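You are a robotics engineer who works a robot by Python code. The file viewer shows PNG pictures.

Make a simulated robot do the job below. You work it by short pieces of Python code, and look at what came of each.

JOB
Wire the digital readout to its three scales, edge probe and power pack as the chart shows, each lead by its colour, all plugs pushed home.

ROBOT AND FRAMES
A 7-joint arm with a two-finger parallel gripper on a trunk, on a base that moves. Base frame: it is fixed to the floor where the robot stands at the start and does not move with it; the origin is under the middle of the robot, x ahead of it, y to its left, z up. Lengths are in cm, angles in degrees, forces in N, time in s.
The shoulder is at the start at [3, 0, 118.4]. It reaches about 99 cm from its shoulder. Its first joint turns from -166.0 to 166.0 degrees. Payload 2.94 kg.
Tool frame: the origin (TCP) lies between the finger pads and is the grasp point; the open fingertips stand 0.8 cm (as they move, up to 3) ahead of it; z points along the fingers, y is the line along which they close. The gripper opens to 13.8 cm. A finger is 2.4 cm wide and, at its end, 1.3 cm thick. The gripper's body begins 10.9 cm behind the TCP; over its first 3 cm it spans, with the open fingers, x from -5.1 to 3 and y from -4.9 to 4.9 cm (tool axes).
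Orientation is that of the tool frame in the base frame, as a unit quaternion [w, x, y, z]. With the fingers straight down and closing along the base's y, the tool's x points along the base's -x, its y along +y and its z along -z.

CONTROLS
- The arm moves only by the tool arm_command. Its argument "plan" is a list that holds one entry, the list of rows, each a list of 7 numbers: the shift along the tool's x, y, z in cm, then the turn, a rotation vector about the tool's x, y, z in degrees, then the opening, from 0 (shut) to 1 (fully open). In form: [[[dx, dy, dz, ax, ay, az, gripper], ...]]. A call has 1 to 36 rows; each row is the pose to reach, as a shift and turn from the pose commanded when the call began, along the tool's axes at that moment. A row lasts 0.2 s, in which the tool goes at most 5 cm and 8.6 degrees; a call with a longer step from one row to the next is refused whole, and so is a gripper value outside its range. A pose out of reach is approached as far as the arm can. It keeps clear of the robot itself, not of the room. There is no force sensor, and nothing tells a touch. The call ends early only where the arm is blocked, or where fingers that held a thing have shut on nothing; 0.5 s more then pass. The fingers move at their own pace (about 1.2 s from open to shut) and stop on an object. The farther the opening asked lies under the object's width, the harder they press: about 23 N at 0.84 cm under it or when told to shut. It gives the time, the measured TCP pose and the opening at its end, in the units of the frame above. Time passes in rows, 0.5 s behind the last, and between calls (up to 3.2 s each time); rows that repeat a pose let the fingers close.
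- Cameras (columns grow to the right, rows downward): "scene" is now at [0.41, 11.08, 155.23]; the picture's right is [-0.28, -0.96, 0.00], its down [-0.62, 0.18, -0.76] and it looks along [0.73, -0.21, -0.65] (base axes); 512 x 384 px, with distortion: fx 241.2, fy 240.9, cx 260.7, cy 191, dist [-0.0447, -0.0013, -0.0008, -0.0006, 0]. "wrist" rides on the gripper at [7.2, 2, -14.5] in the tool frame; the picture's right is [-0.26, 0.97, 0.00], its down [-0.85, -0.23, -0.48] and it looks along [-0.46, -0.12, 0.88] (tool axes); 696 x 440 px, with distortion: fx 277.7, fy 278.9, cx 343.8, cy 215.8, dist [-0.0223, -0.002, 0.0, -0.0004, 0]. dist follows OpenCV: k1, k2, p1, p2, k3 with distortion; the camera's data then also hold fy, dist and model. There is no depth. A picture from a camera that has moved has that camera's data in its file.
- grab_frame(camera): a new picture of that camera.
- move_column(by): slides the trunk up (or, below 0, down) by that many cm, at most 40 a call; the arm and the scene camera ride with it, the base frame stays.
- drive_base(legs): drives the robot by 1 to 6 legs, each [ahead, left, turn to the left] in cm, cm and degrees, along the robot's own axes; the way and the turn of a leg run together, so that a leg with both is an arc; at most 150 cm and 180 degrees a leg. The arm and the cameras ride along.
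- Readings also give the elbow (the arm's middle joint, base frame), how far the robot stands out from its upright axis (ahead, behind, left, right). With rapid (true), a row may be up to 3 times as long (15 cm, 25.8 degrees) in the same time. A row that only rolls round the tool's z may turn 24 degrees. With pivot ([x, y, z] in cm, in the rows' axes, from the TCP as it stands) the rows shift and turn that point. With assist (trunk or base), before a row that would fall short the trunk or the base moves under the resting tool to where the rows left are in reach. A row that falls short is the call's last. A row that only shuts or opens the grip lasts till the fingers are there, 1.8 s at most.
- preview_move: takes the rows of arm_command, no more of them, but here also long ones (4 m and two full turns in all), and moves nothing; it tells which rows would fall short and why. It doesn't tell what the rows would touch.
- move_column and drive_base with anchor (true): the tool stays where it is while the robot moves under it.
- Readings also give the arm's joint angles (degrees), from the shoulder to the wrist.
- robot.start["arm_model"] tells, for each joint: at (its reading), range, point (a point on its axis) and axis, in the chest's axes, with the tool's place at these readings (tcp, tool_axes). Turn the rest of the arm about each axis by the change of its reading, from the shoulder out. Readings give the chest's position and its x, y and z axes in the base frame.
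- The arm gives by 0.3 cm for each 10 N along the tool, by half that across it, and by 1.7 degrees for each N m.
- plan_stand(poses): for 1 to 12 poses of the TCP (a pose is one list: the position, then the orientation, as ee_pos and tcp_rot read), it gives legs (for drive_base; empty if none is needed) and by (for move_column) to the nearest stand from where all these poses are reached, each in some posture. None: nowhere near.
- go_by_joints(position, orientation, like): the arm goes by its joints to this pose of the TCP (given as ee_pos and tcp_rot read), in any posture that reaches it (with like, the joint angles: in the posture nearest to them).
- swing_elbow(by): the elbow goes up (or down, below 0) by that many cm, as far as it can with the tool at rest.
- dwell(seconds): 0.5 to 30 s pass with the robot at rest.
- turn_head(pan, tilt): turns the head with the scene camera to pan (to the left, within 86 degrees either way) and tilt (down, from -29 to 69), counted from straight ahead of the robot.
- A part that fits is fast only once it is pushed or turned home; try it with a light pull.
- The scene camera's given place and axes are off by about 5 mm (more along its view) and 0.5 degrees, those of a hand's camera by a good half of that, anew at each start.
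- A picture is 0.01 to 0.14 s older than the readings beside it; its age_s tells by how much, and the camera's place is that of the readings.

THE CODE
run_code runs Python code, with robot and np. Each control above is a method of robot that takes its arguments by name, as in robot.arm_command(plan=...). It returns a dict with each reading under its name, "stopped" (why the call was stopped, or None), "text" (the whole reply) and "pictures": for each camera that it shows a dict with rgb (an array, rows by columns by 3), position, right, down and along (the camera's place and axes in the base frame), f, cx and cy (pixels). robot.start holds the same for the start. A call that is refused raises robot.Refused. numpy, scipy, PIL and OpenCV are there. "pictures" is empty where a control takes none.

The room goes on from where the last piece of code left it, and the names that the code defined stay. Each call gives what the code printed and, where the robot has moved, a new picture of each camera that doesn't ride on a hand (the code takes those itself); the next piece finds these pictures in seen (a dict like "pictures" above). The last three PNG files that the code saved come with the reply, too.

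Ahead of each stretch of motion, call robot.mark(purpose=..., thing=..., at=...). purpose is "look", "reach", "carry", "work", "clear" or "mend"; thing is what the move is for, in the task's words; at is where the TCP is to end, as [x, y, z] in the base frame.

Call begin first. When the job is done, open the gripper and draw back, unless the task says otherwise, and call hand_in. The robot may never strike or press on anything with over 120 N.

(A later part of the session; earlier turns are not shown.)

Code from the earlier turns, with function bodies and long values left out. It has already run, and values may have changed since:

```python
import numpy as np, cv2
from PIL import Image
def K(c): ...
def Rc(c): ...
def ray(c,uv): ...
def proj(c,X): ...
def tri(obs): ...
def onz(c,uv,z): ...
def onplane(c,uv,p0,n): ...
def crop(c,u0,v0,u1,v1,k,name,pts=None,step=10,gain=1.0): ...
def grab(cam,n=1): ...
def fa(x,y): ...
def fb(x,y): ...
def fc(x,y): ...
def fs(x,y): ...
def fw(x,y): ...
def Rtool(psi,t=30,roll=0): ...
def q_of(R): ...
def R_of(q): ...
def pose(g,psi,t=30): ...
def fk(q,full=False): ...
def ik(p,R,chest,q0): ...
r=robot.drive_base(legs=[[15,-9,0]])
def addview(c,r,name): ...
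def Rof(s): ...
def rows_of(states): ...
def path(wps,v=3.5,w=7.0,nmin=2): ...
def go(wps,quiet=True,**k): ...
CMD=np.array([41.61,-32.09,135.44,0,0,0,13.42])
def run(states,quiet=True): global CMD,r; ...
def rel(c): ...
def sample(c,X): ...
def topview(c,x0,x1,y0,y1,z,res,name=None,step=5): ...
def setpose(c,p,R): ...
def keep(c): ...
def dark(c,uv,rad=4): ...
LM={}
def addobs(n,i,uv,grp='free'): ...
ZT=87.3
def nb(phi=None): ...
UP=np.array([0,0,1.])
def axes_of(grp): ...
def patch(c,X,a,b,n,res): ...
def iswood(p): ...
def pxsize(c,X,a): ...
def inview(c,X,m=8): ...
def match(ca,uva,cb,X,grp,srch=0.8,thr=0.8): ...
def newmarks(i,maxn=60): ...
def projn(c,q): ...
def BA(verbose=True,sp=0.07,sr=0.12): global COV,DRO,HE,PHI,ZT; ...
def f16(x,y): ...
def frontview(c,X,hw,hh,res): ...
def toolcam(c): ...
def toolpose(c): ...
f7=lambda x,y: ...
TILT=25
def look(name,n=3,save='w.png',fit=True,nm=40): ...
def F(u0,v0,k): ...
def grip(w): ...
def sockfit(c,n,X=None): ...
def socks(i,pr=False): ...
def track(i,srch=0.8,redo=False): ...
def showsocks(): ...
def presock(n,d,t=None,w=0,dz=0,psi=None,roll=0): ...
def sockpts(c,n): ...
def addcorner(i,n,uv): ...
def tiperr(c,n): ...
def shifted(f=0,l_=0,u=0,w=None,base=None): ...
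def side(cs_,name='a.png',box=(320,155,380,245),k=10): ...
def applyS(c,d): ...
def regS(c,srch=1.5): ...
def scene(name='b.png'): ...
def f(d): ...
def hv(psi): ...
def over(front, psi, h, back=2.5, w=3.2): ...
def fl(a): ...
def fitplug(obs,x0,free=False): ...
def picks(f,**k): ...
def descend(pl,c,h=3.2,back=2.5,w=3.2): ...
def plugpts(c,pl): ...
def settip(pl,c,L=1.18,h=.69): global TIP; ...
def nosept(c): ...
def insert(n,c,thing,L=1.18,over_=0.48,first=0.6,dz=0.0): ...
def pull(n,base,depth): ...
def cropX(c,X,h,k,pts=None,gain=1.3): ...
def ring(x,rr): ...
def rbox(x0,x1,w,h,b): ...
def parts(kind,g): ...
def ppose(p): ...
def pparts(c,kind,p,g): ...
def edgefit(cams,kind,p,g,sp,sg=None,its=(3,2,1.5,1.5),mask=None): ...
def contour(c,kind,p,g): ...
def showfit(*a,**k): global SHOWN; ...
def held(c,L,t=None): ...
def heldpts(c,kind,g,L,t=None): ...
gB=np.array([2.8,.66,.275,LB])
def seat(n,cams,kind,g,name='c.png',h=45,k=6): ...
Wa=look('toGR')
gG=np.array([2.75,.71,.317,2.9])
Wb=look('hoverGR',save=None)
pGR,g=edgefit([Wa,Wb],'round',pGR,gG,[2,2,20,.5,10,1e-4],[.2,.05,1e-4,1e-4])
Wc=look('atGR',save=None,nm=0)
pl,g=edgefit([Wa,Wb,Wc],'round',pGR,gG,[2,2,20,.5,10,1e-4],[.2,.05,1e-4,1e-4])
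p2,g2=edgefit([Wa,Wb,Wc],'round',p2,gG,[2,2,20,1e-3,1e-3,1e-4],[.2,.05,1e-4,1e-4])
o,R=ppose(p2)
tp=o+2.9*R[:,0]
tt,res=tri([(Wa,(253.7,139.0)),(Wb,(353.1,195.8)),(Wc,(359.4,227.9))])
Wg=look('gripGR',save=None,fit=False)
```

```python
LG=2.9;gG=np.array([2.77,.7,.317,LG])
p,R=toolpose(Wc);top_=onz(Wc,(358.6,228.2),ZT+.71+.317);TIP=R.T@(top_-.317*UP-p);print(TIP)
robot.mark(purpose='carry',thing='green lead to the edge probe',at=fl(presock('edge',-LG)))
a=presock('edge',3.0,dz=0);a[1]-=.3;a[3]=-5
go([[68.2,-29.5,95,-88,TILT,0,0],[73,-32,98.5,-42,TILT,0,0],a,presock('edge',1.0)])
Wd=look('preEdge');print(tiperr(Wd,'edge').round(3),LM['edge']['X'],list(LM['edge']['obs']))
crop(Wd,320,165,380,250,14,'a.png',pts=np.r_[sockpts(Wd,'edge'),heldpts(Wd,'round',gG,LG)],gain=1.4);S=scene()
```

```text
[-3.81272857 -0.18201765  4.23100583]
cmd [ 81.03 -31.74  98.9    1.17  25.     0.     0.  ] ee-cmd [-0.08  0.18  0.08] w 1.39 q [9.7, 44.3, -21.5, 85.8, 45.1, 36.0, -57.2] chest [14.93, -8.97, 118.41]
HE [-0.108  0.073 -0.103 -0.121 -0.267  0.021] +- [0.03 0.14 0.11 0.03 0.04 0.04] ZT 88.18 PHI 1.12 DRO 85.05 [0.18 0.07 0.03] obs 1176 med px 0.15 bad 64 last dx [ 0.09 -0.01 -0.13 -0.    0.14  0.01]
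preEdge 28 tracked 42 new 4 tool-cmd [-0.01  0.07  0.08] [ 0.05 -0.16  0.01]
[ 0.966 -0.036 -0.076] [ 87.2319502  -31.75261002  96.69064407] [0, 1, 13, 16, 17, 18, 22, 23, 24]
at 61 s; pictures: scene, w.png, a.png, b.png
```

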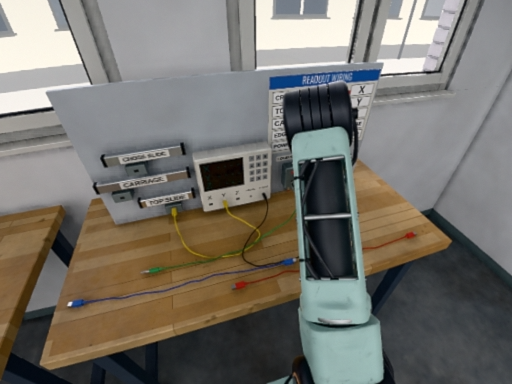

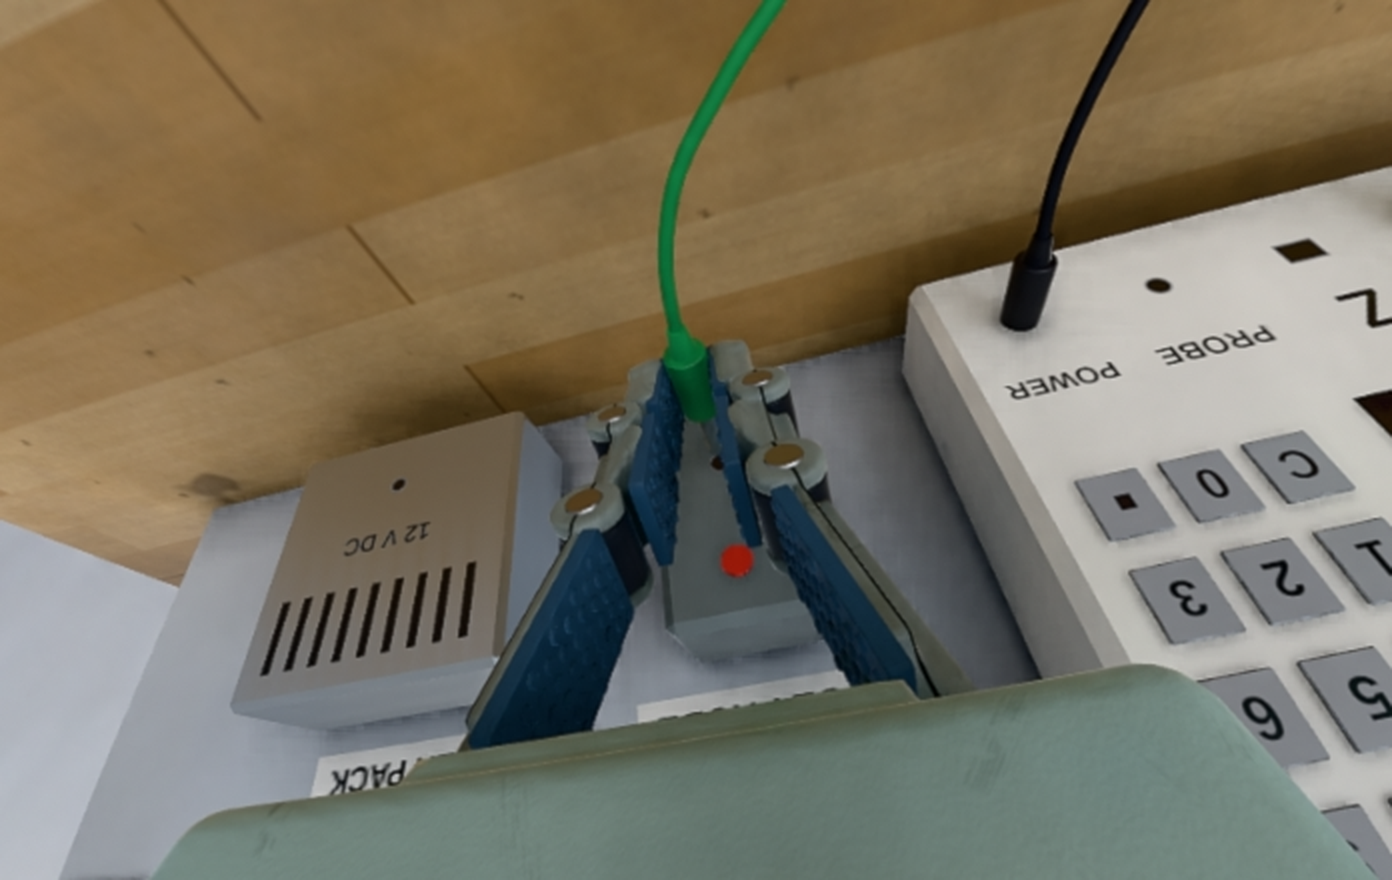

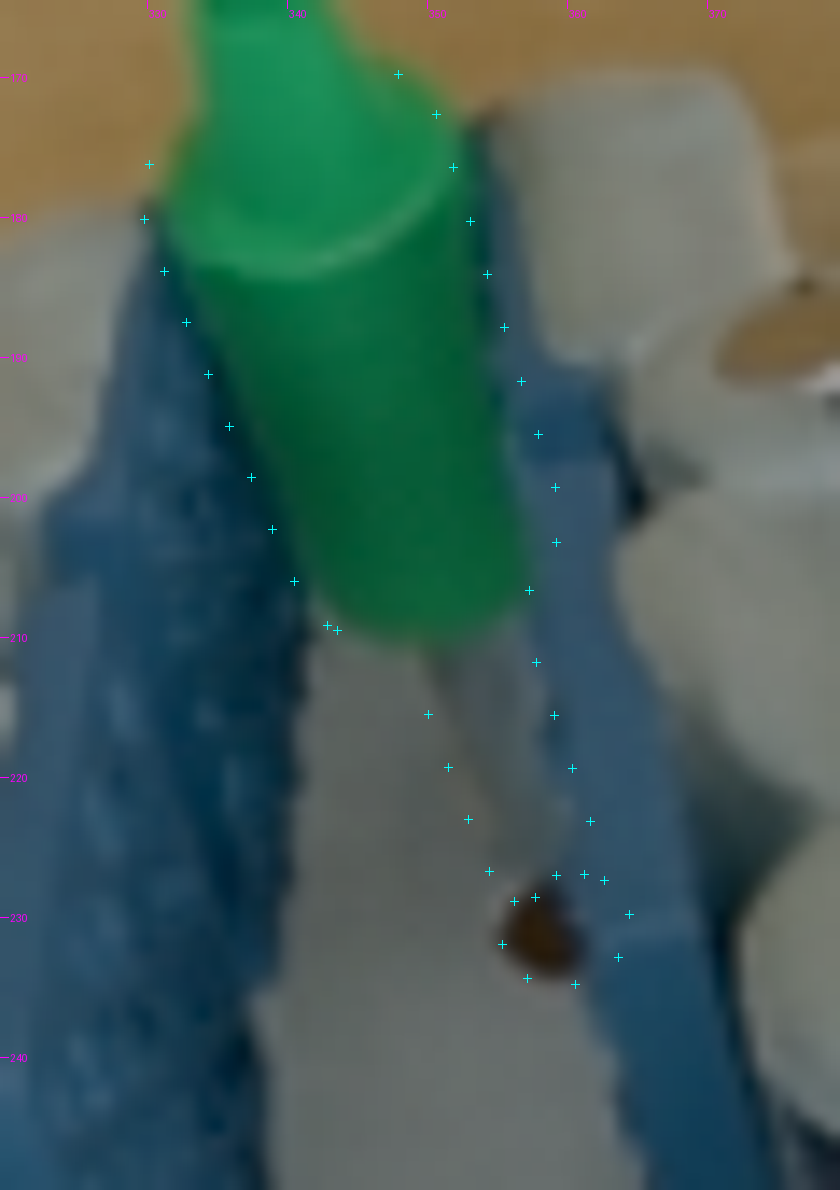

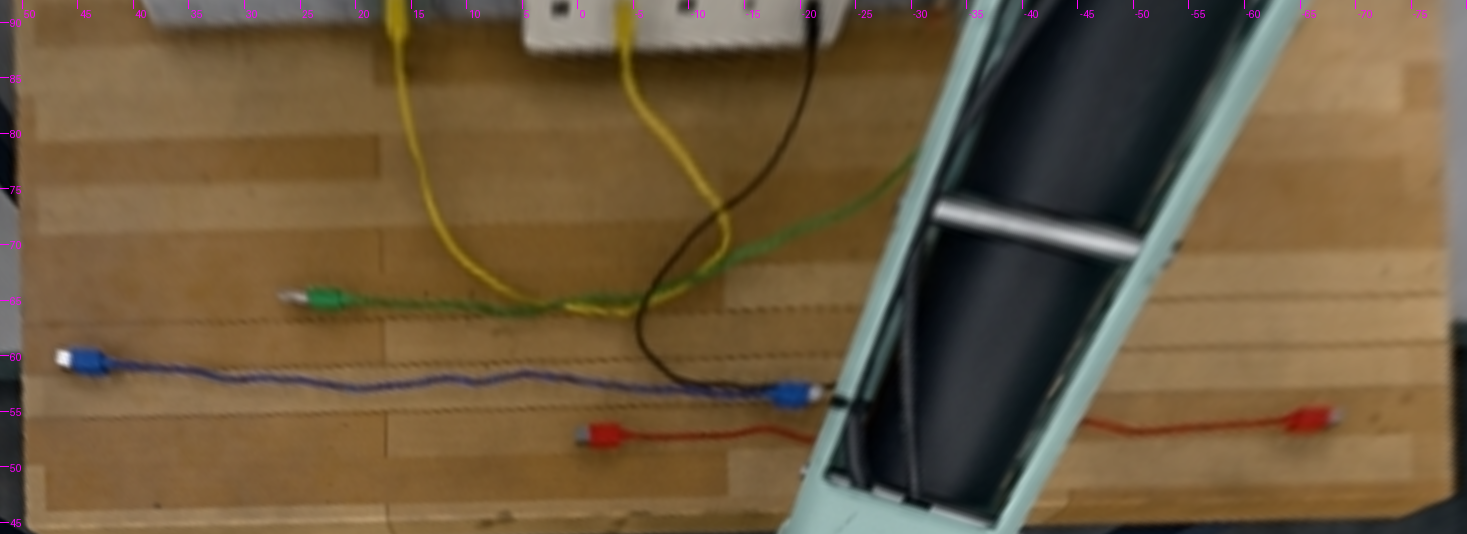

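```python
p,R=toolpose(Wc);top_=onz(Wc,(358.6,228.2),ZT+.71+.317);TIP=R.T@(top_-.317*UP-p);print(TIP);TIP[1]+=.05
def insert(n,c,thing,L=1.18,over_=0.48,first=0.6,dz=0.0,kz=1.0,maxlag=0.4):
    e=tiperr(c,n);print('err',e.round(3));base=shifted(e[0],e[1],e[2]+dz);nn,_=nb()
    e0=(np.array(r['ee_pos'])-CMD[:3])@nn;globals().update(BASE=base,E0=e0)
    robot.mark(purpose='work',thing=thing,at=fl(shifted(L,base=base)))
    run([shifted(f,0,-.03*kz*(f>0),base=base) for f in (-.45,-.1,.25,first)])
    lag=e0-(np.array(r['ee_pos'])-CMD[:3])@nn;print('lag',round(lag,2))
    if lag>maxlag: raise RuntimeError('nose did not enter')
    cc=grab('wrist');box=(slice(168,190),slice(333,351))
    a,b=[cv2.cvtColor(x['rgb'],cv2.COLOR_RGB2GRAY).astype(np.float32) for x in (c,cc)]
    C=cv2.matchTemplate(b[162:196,329:355],a[box],cv2.TM_CCOEFF_NORMED);sh=np.array(np.unravel_index(C.argmax(),C.shape))-[6,4];print('slip px',sh,C.max().round(2))
    if np.abs(sh).max()>1: side([c,cc]);raise RuntimeError('plug moved in the grip')
    k=max(3,int(np.ceil((L+over_-first)/.5)))
    run([shifted(f,0,kz*(-.05-.07*(f>L+.2)),base=base) for f in np.linspace(first,L+over_,k+1)[1:]])
    c1=look('home'+n,save=None,nm=0);d=tiperr(c1,n);print('home',d.round(3),'lag',round(e0-(np.array(r['ee_pos'])-CMD[:3])@nn,2))
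    return base,c1,-d[0]
base,c1,dp=insert('edge',Wd,'green plug into the edge probe',L=LG,kz=.5,over_=.5)
side([Wd,c1])
```

```text
[-3.80251951 -0.18667874  4.25848955]
err [ 0.963 -0.081 -0.047]
cmd [ 82.59 -31.79  98.83   1.17  25.     0.     0.  ] ee-cmd [0.01 0.02 0.19] w 1.39 q [9.3, 46.5, -22.0, 81.9, 44.3, 37.5, -54.9] chest [14.95, -8.97, 118.41]
lag -0.08
slip px [0 0] 0.98
cmd [ 85.39 -31.73  98.79   1.17  25.     0.     0.  ] ee-cmd [-0.43 -0.11  0.17] w 1.39 q [8.7, 50.3, -23.1, 74.8, 42.7, 40.9, -50.6] chest [14.93, -8.92, 118.28]
HE [-0.108  0.093 -0.112 -0.112 -0.281  0.035] +- [0.03 0.13 0.11 0.03 0.04 0.04] ZT 88.21 PHI 1.08 DRO 85.04 [0.18 0.07 0.03] obs 1214 med px 0.15 bad 66 last dx [ 0.1  -0.1   0.05  0.07  0.06 -0.04]
homeedge 29 tracked 34 new 0 tool-cmd [-0.52  0.01  0.12] [-0.03  0.46 -0.12]
home [-2.884  0.068  0.1  ] lag 0.36
at 63 s; pictures: scene, a.png
```

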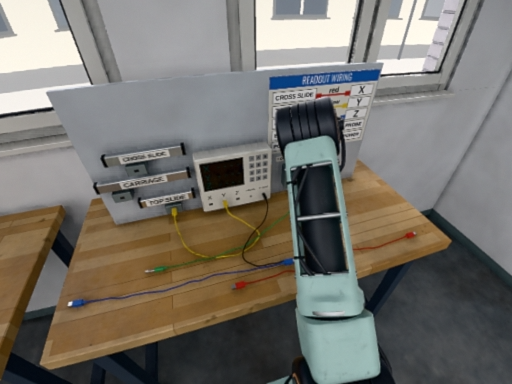

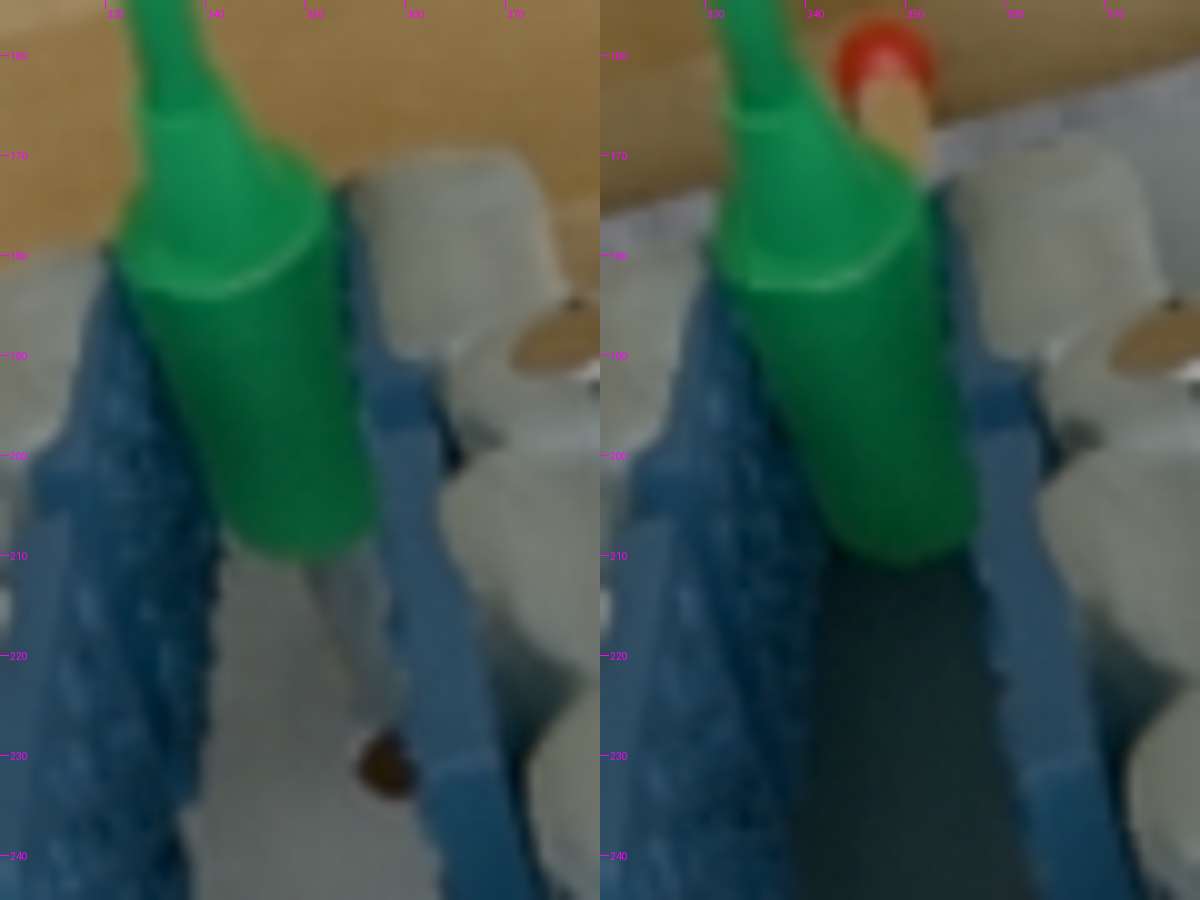

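```python
c2=pull('edge',base,dp);assert -tiperr(c2,'edge')[0]>dp-.06
S=scene()
robot.mark(purpose='clear',thing='green plug in the edge probe',at=fl(shifted(-2,0,3.5)))
grip(3.2)
topview(S,55,75,5,35,ZT+.7,0.03,'a.png',2);
```

```text
cmd [ 84.76 -31.75  98.87   1.17  25.     0.     0.  ] ee-cmd [ 0.18 -0.07  0.08] w 1.39 q [8.8, 49.5, -22.7, 76.2, 43.1, 39.5, -51.4] chest [15.0, -9.05, 118.35]
HE [-0.109  0.104 -0.115 -0.105 -0.29   0.04 ] +- [0.03 0.13 0.1  0.03 0.04 0.04] ZT 88.23 PHI 1.05 DRO 85.04 [0.18 0.06 0.03] obs 1247 med px 0.16 bad 69 last dx [ 0.1  -0.12 -0.09  0.03  0.15 -0.04]
pulledge 30 tracked 31 new 0 tool-cmd [0.06 0.05 0.04] [-0.14 -0.1  -0.21]
pull [-2.869  0.066  0.061]
cmd [ 84.76 -31.75  98.87   1.17  25.     0.     3.2 ] ee-cmd [-0.02 -0.    0.14] w 3.21 q [8.7, 49.6, -22.9, 75.9, 42.8, 40.2, -51.0] chest [14.96, -8.92, 118.37]
at 65 s; pictures: scene, b.png, a.png
```

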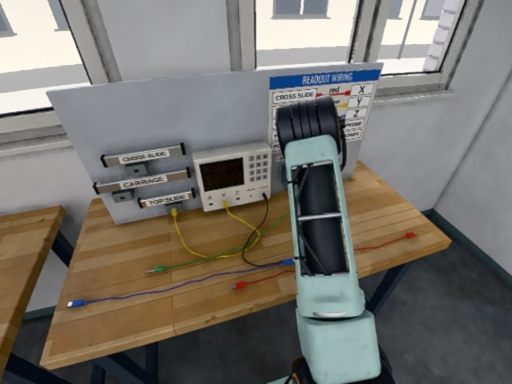

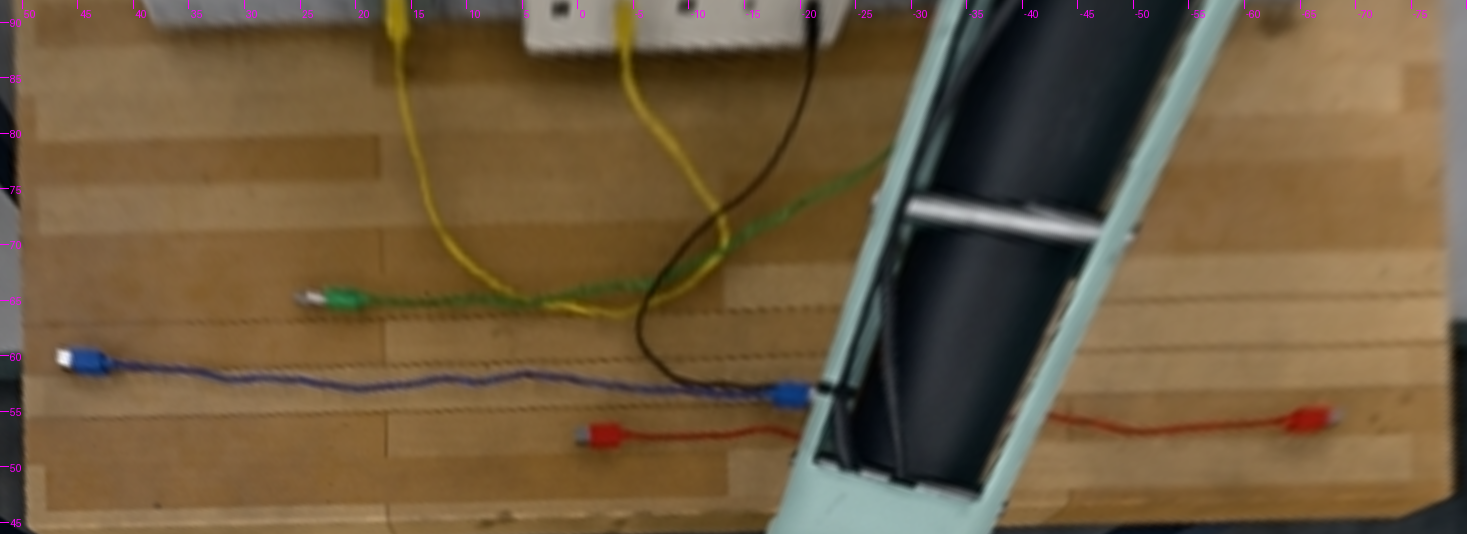

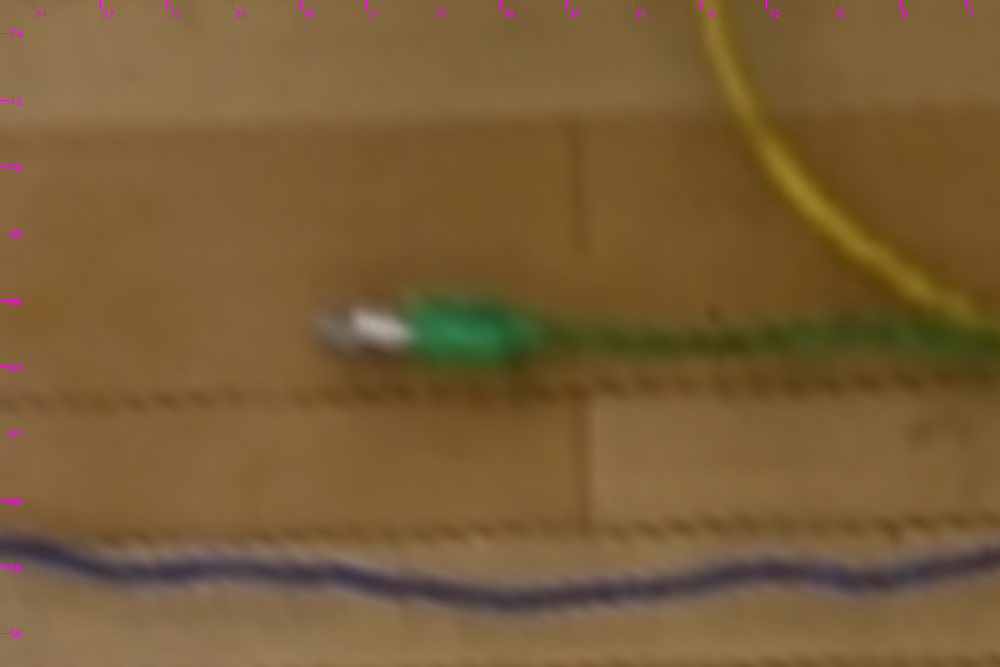

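```python
tg=over((65.1,22.6),87,6.8,3.2)
robot.mark(purpose='reach',thing='green lead, other plug',at=fl(tg))
go([shifted(-2.2,0,3.2),[76,-23,104,10,TILT,0,3.2],[67,11,100,52,TILT,0,3.2]]);Wa=look('toGL')
pGL,_=edgefit([Wa],'round',[65.1,22.6,87,.7,0,0],gG,[2,2,20,.05,1,1e-4],its=(5,3,2,1.5))
assert np.hypot(pGL[0]-65.1,pGL[1]-22.6)<.8
go([over(pGL[:2],pGL[2],6.8,3.2)]);Wb=look('hoverGL',save=None)
pGL,g=edgefit([Wa,Wb],'round',pGL,gG,[2,2,20,.5,10,1e-4]);showfit([Wa,Wb],'round',pGL,g,'a.png',38,9)
```

```text
cmd [ 67.   11.  100.   52.   25.    0.    3.2] ee-cmd [ 0.09 -0.11  0.24] w 3.21 q [-16.7, 25.1, -2.5, 115.0, 40.4, 25.0, -71.9] chest [14.96, -8.93, 118.34]
HE [-0.109  0.105 -0.113 -0.105 -0.287  0.032] +- [0.02 0.13 0.1  0.03 0.04 0.04] ZT 88.23 PHI 1.05 DRO 85.04 [0.17 0.06 0.03] obs 1278 med px 0.15 bad 74 last dx [ 0.04  0.04  0.02  0.   -0.03  0.05]
toGL 31 tracked 29 new 4 tool-cmd [-0.07 -0.04  0.16] [ 0.03 -0.08 -0.3 ]
fit [65.17, 22.6, 89.32, 0.69, 0.14, -0.0] [2.77  0.7   0.317 2.9  ] med px 0.238
cmd [65.13 19.4  95.03 89.32 25.    0.    3.2 ] ee-cmd [ 0.09 -0.09  0.11] w 3.21 q [-15.1, 38.5, 6.0, 101.6, 34.3, 36.2, -96.9] chest [14.96, -8.91, 118.37]
HE [-0.105  0.1   -0.11  -0.11  -0.292  0.037] +- [0.02 0.13 0.1  0.03 0.04 0.04] ZT 88.22 PHI 1.04 DRO 85.05 [0.17 0.06 0.03] obs 1311 med px 0.15 bad 75 last dx [-0.04 -0.06 -0.01  0.03  0.06  0.06]
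hoverGL 32 tracked 30 new 1 tool-cmd [-0.08 -0.12  0.12] [-0.15  0.12 -0.11]
fit [65.2, 22.73, 88.62, 0.52, 4.03, -0.0] [2.77  0.7   0.317 2.9  ] med px 0.26599999999999996
at 71 s; pictures: scene, w.png, a.png
```

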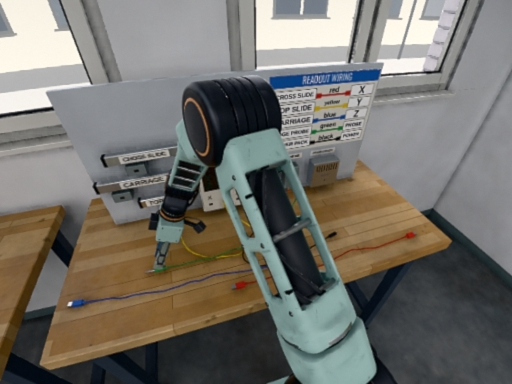

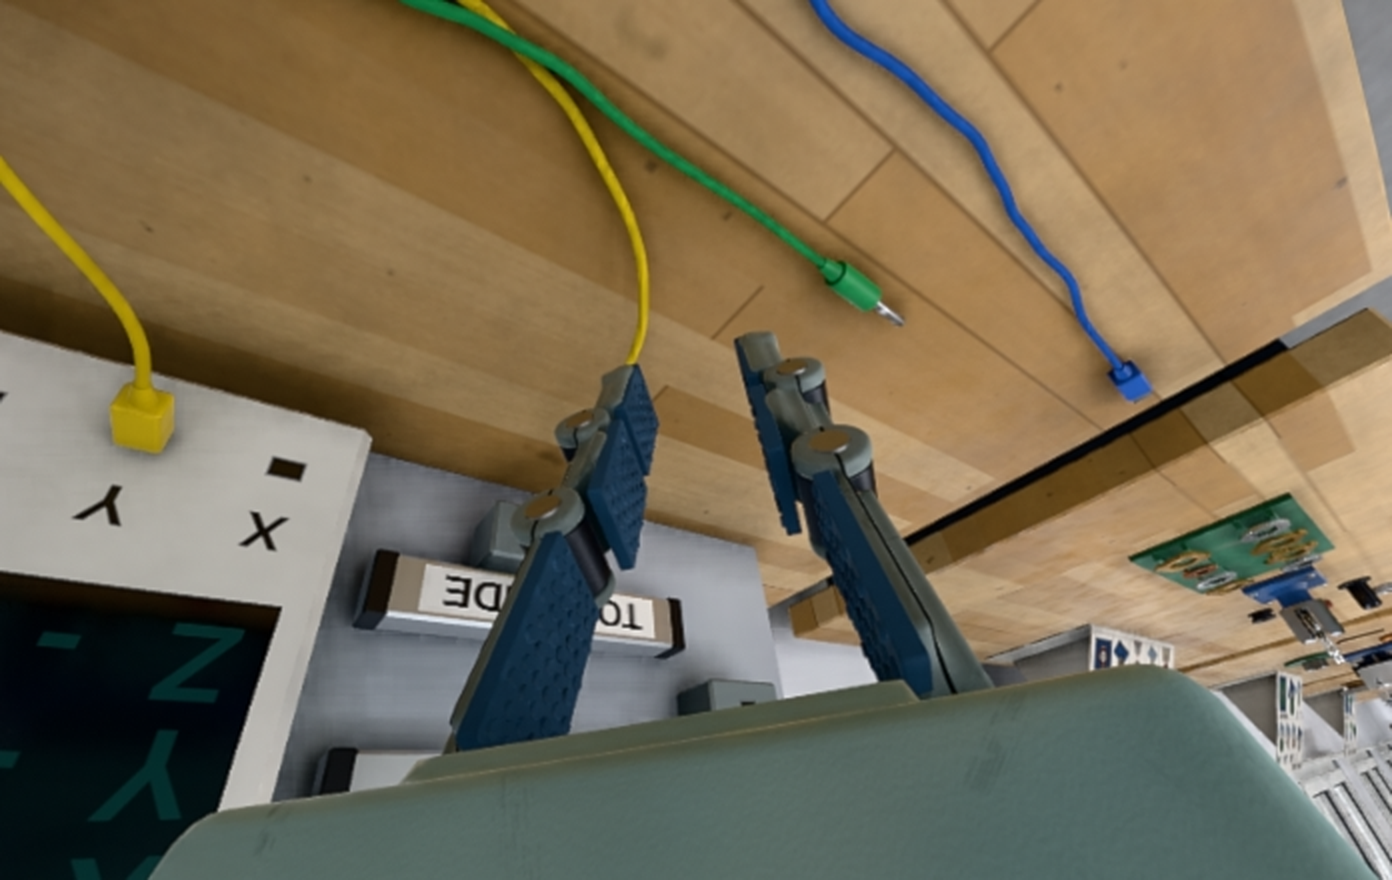

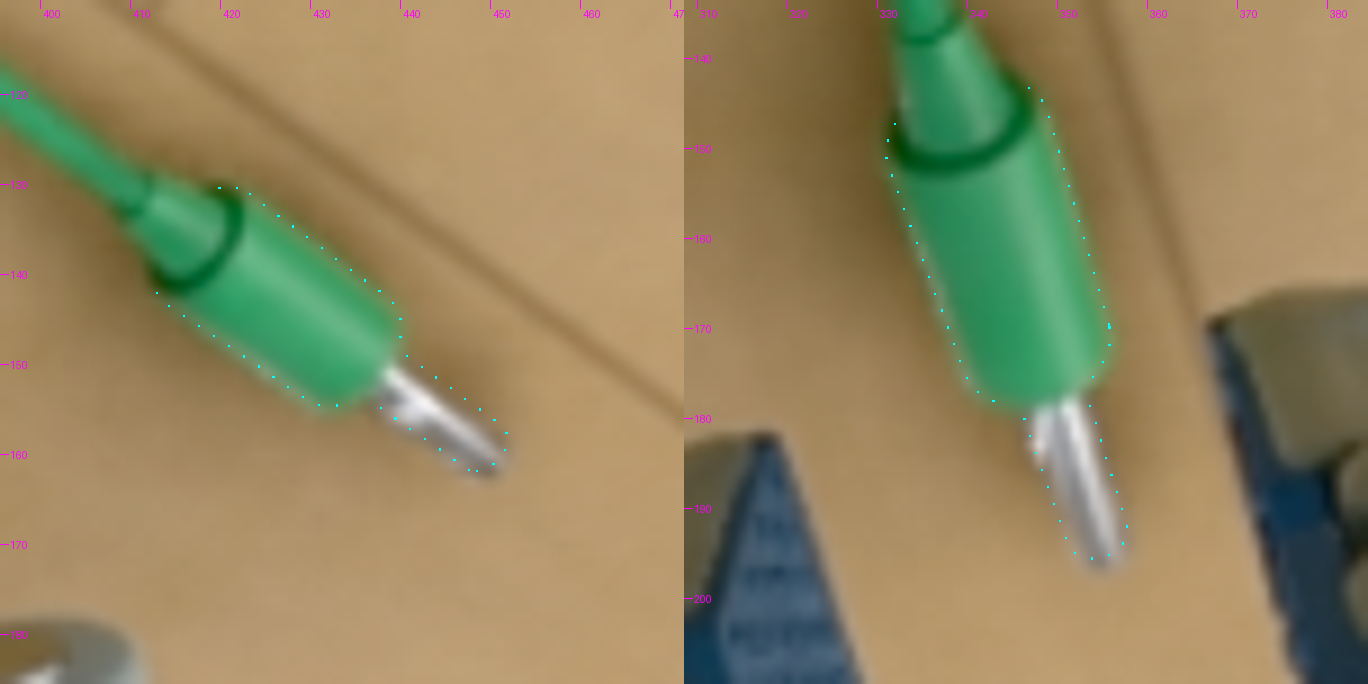

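```python
p2=pGL.copy();p2[3]=.71;p2[4]=0
pGL,_=edgefit([Wa,Wb],'round',p2,gG,[2,2,20,1e-3,1e-3,1e-4])
descend(pGL,Wb,h=2.96,back=2.45,w=3.2);Wc=look('atGL',save=None,nm=0)
pGL,_=edgefit([Wa,Wb,Wc],'round',pGL,gG,[2,2,20,1e-3,1e-3,1e-4]);showfit([Wa,Wb,Wc],'round',pGL,gG,'a.png',38,7)
o,R=ppose(pGL);tp=o+2.9*R[:,0]
Image.fromarray(np.hstack([cropX(c,tp,14,18,gain=1) for c in (Wa,Wb,Wc)])).save('b.png');print([proj(c,tp)[0].astype(int)-14 for c in (Wa,Wb,Wc)])
grip(0);Wg=look('gripGL',save=None,fit=False)
side([Wc,Wg],'c.png',box=(320,150,375,235),k=12)
```

```text
fit [65.17, 22.61, 89.19, 0.71, 0.0, -0.0] [2.77  0.7   0.317 2.9  ] med px 0.26249999999999996
cmd [65.22 20.28 91.06 89.19 25.    0.    3.2 ] ee-cmd [-0.05  0.04  0.22] w 3.21 q [-14.7, 43.5, 7.9, 101.0, 35.4, 31.7, -98.7] chest [14.95, -8.92, 118.37]
HE [-0.105  0.101 -0.112 -0.109 -0.29   0.035] +- [0.02 0.13 0.1  0.03 0.04 0.03] ZT 88.22 PHI 1.04 DRO 85.04 [0.17 0.06 0.02] obs 1338 med px 0.16 bad 76 last dx [ 0.01 -0.01  0.02  0.02 -0.02  0.01]
atGL 33 tracked 26 new 0 tool-cmd [-0.2  -0.1   0.17] [-0.11  0.1  -0.17]
fit [65.18, 22.62, 89.08, 0.71, 0.0, -0.0] [2.77  0.7   0.317 2.9  ] med px 0.27999999999999997
[array([436, 146]), array([341, 181]), array([345, 210])]
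cmd [65.22 20.28 91.06 89.19 25.    0.    0.  ] ee-cmd [-0.05  0.04  0.22] w 1.4 q [-14.7, 43.4, 7.9, 101.0, 35.4, 31.7, -98.7] chest [14.96, -8.92, 118.37]
at 74 s; pictures: scene, a.png, b.png, c.png
```

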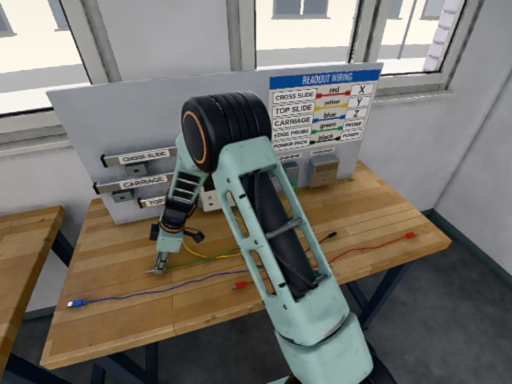

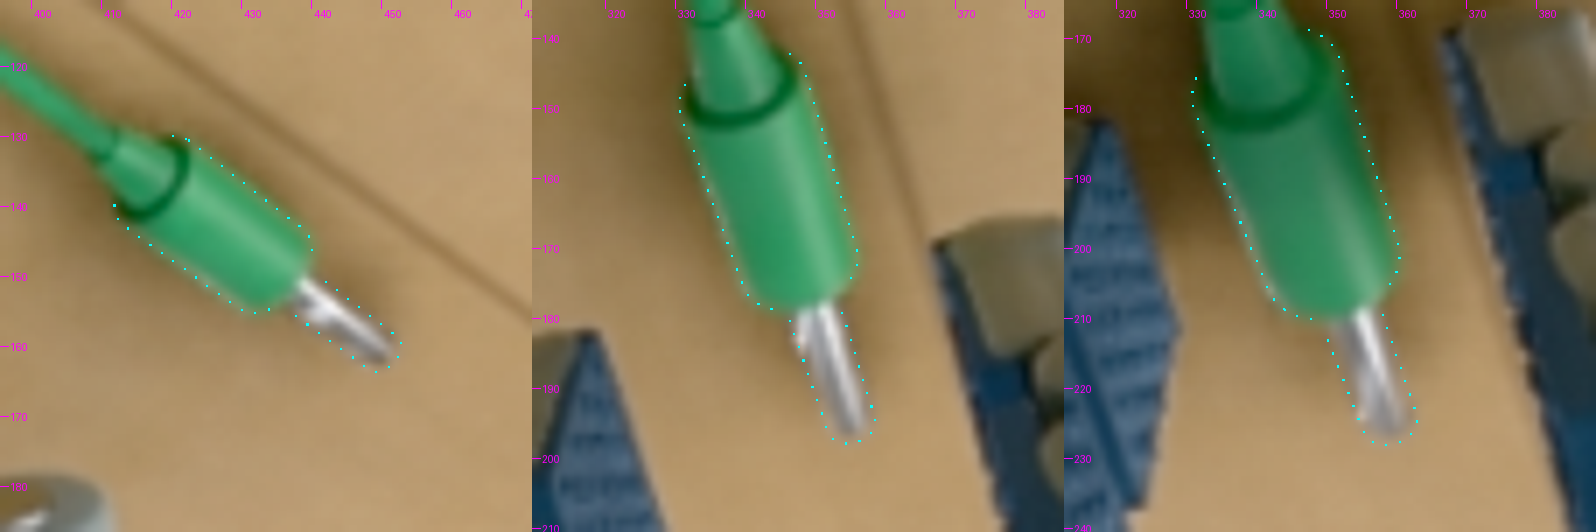

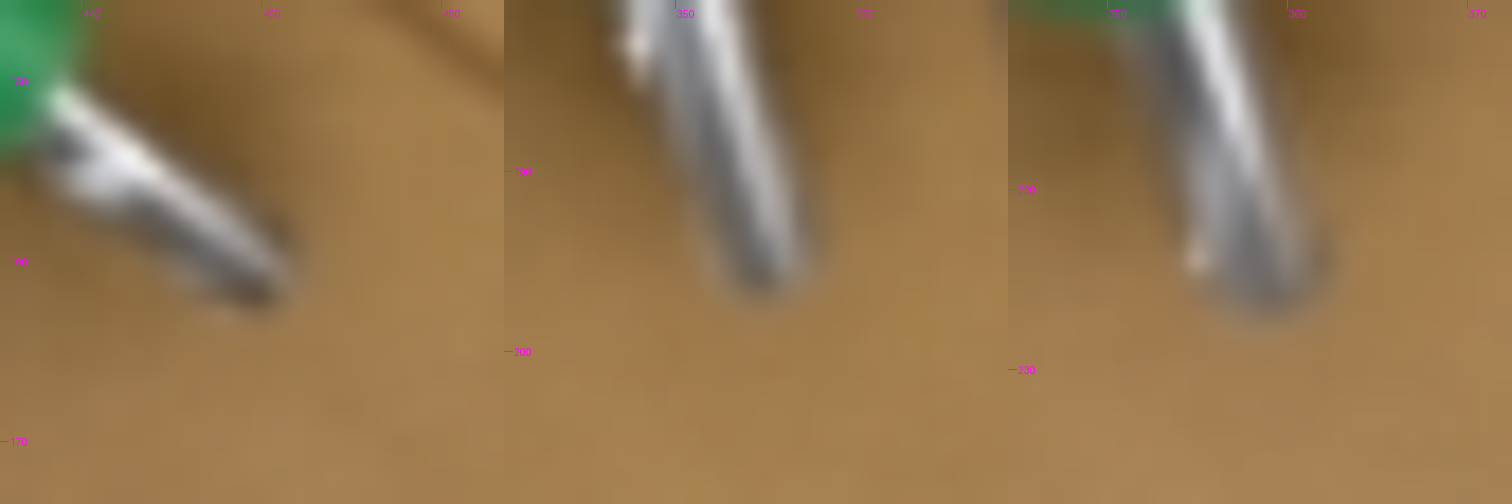

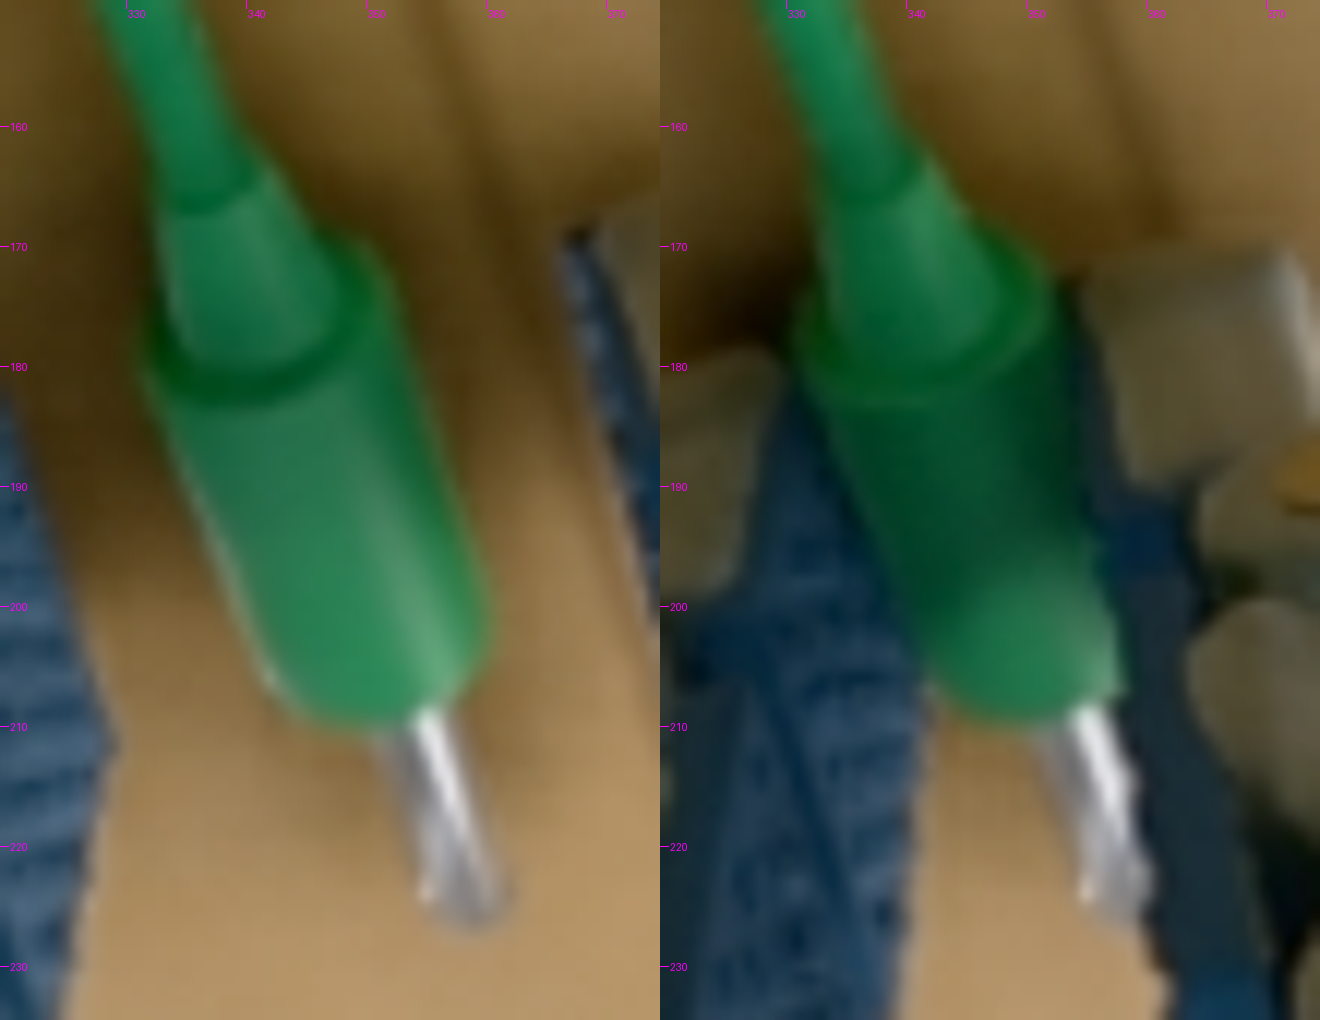

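```python
tt,res=tri([(Wa,(450.4,162.8)),(Wb,(355.3,197.3)),(Wc,(359.2,227.3))]);print(tt.round(2),tt[2]-ZT-.317,res,tp.round(2))
def gtip():
    global TIP
    p,R=toolpose(Wc);top_=onz(Wc,(358.9,227.0),ZT+.69+.317);TIP=R.T@(top_-.317*UP-p);print(TIP)
gtip()
robot.mark(purpose='carry',thing='green lead to socket PROBE',at=fl(presock('PROBE',-LG)))
a=presock('PROBE',2.8,dz=.8);a[1]+=.6;a[3]=3
go([[65.3,19,96,85,TILT,0,0],[68,7,102.5,55,TILT,0,0],[73.5,-8,101.5,17,TILT,0,0],a,presock('PROBE',1.0)])
Wd=look('prePROBE');gtip();print(tiperr(Wd,'PROBE').round(3))
seat('edge',[Wd],'round',gG,'c.png',30,9)
crop(Wd,320,165,380,250,14,'a.png',pts=np.r_[sockpts(Wd,'PROBE'),heldpts(Wd,'round',gG,LG)],gain=1.4);
```

```text
[65.24 25.38 89.3 ] 0.7563475906812516 [array([ 0.09, -0.1 ]), array([-0.1 , -0.14]), array([-0.04,  0.24])] [65.23 25.52 88.93]
[-3.75164069 -0.15421638  4.29616433]
cmd [ 79.13 -13.99  96.7    1.04  25.     0.     0.  ] ee-cmd [-0.04  0.06  0.22] w 1.4 q [-10.6, 38.1, -21.6, 102.1, 44.6, 21.7, -44.0] chest [14.95, -8.93, 118.37]
HE [-0.103  0.109 -0.119 -0.107 -0.293  0.031] +- [0.02 0.13 0.1  0.03 0.04 0.03] ZT 88.23 PHI 1.03 DRO 85.04 [0.17 0.06 0.02] obs 1379 med px 0.16 bad 81 last dx [-0.04  0.02  0.08 -0.12  0.06  0.09]
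prePROBE 34 tracked 38 new 4 tool-cmd [-0.09  0.05  0.17] [-0.21 -0.3  -0.  ]
[-3.75376701 -0.15419137  4.28563163]
[ 1.046 -0.005 -0.156]
fit [87.18, -31.74, 1.25, 8.49, -0.22, -0.0] [2.77  0.7   0.317 0.02 ] med px 0.26249999999999996
edge gap 0.021
at 78 s; pictures: scene, w.png, c.png, a.png
```

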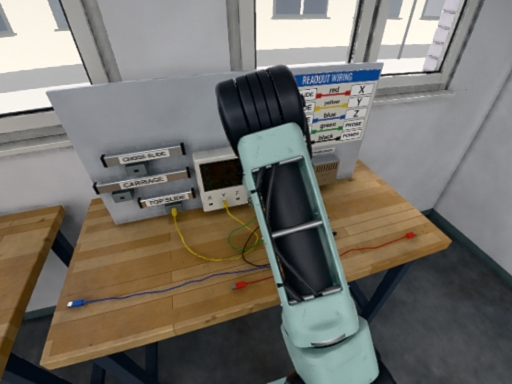

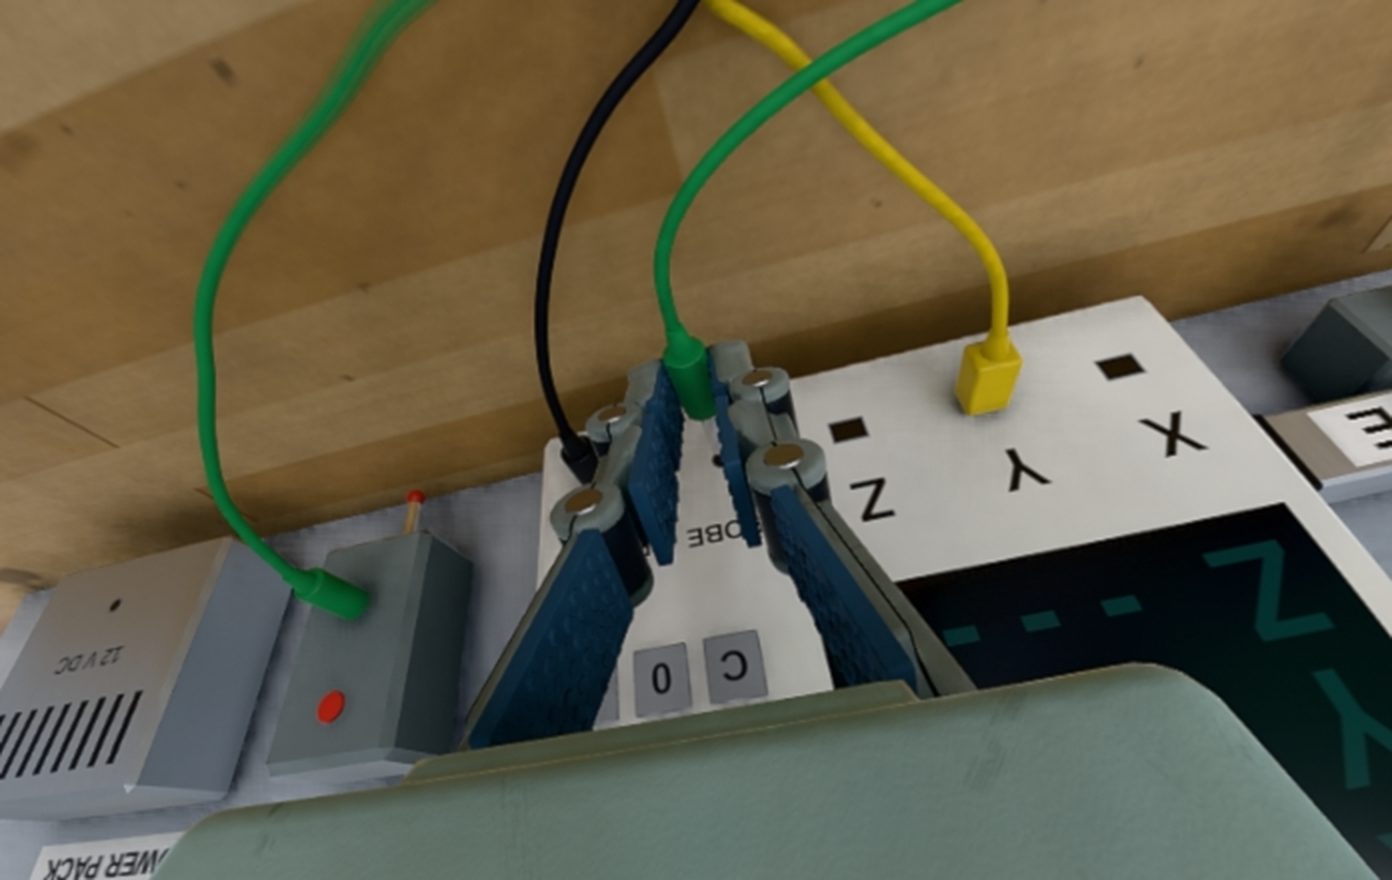

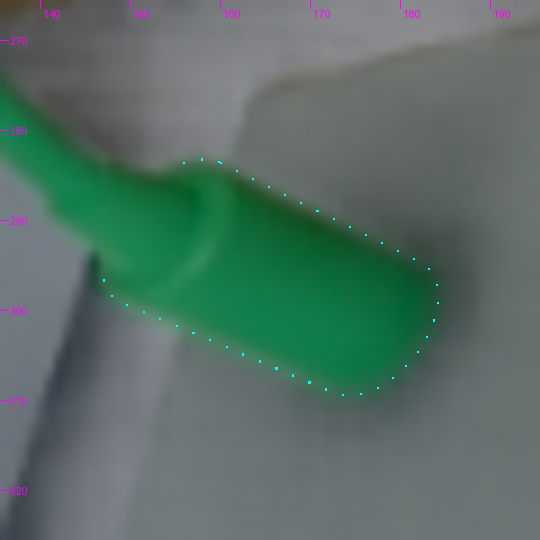

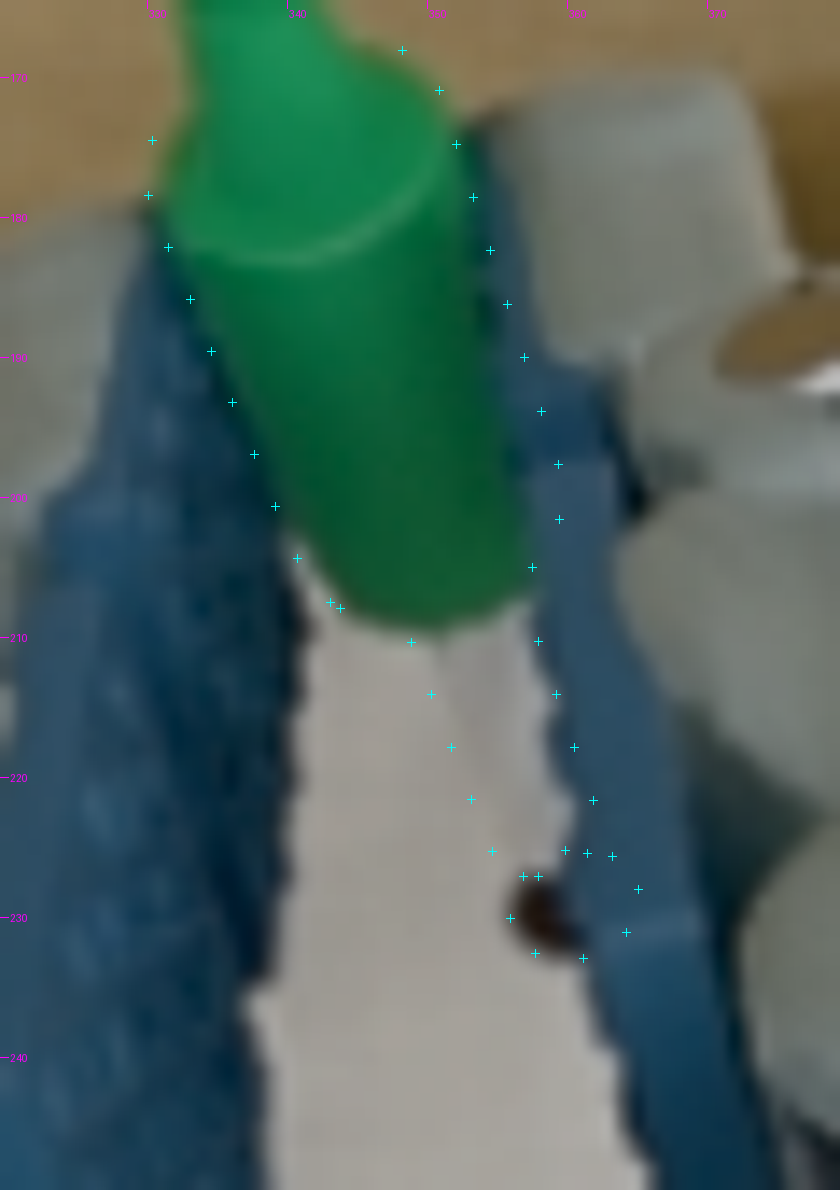

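```python
TIP[1]=-.10
base,c1,dp=insert('PROBE',Wd,'green plug into socket PROBE',L=LG,kz=.3,over_=.5)
side([Wd,c1]);assert dp>2.78
c2=pull('PROBE',base,dp);side([Wd,c1,c2],k=8);S=scene()
```

```text
err [ 1.046 -0.059 -0.155]
cmd [ 80.78 -14.02  96.53   1.04  25.     0.     0.  ] ee-cmd [ 0.03 -0.09  0.14] w 1.4 q [-10.8, 40.5, -22.3, 98.3, 43.9, 23.4, -42.3] chest [14.96, -8.92, 118.37]
lag -0.07
slip px [0 0] 0.94
cmd [ 83.58 -13.97  96.51   1.04  25.     0.     0.  ] ee-cmd [-0.68 -0.06  0.26] w 1.4 q [-11.5, 44.2, -24.2, 91.8, 42.2, 27.5, -38.6] chest [14.79, -9.07, 118.4]
HE [-0.104  0.11  -0.119 -0.107 -0.293  0.029] +- [0.02 0.13 0.1  0.03 0.04 0.03] ZT 88.23 PHI 1.04 DRO 85.04 [0.17 0.06 0.02] obs 1410 med px 0.16 bad 82 last dx [-0.01 -0.08  0.02 -0.09 -0.   -0.  ]
homePROBE 35 tracked 27 new 0 tool-cmd [-0.54  0.07  0.14] [-0.2   0.48 -0.01]
home [-2.919 -0.022  0.132] lag 0.64
cmd [ 82.98 -13.98  96.56   1.04  25.     0.     0.  ] ee-cmd [-0.1  -0.04  0.19] w 1.4 q [-11.2, 43.5, -23.5, 92.9, 42.6, 26.1, -39.4] chest [14.94, -9.08, 118.28]
HE [-0.105  0.113 -0.124 -0.107 -0.292  0.025] +- [0.02 0.13 0.1  0.03 0.04 0.03] ZT 88.23 PHI 1.05 DRO 85.05 [0.17 0.06 0.02] obs 1445 med px 0.16 bad 87 last dx [-0.07 -0.    0.13 -0.09  0.07  0.04]
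pullPROBE 36 tracked 31 new 0 tool-cmd [0.03 0.08 0.07] [-0.27 -0.18  0.  ]
pull [-2.911 -0.026  0.092]
at 81 s; pictures: scene, a.png, b.png
```

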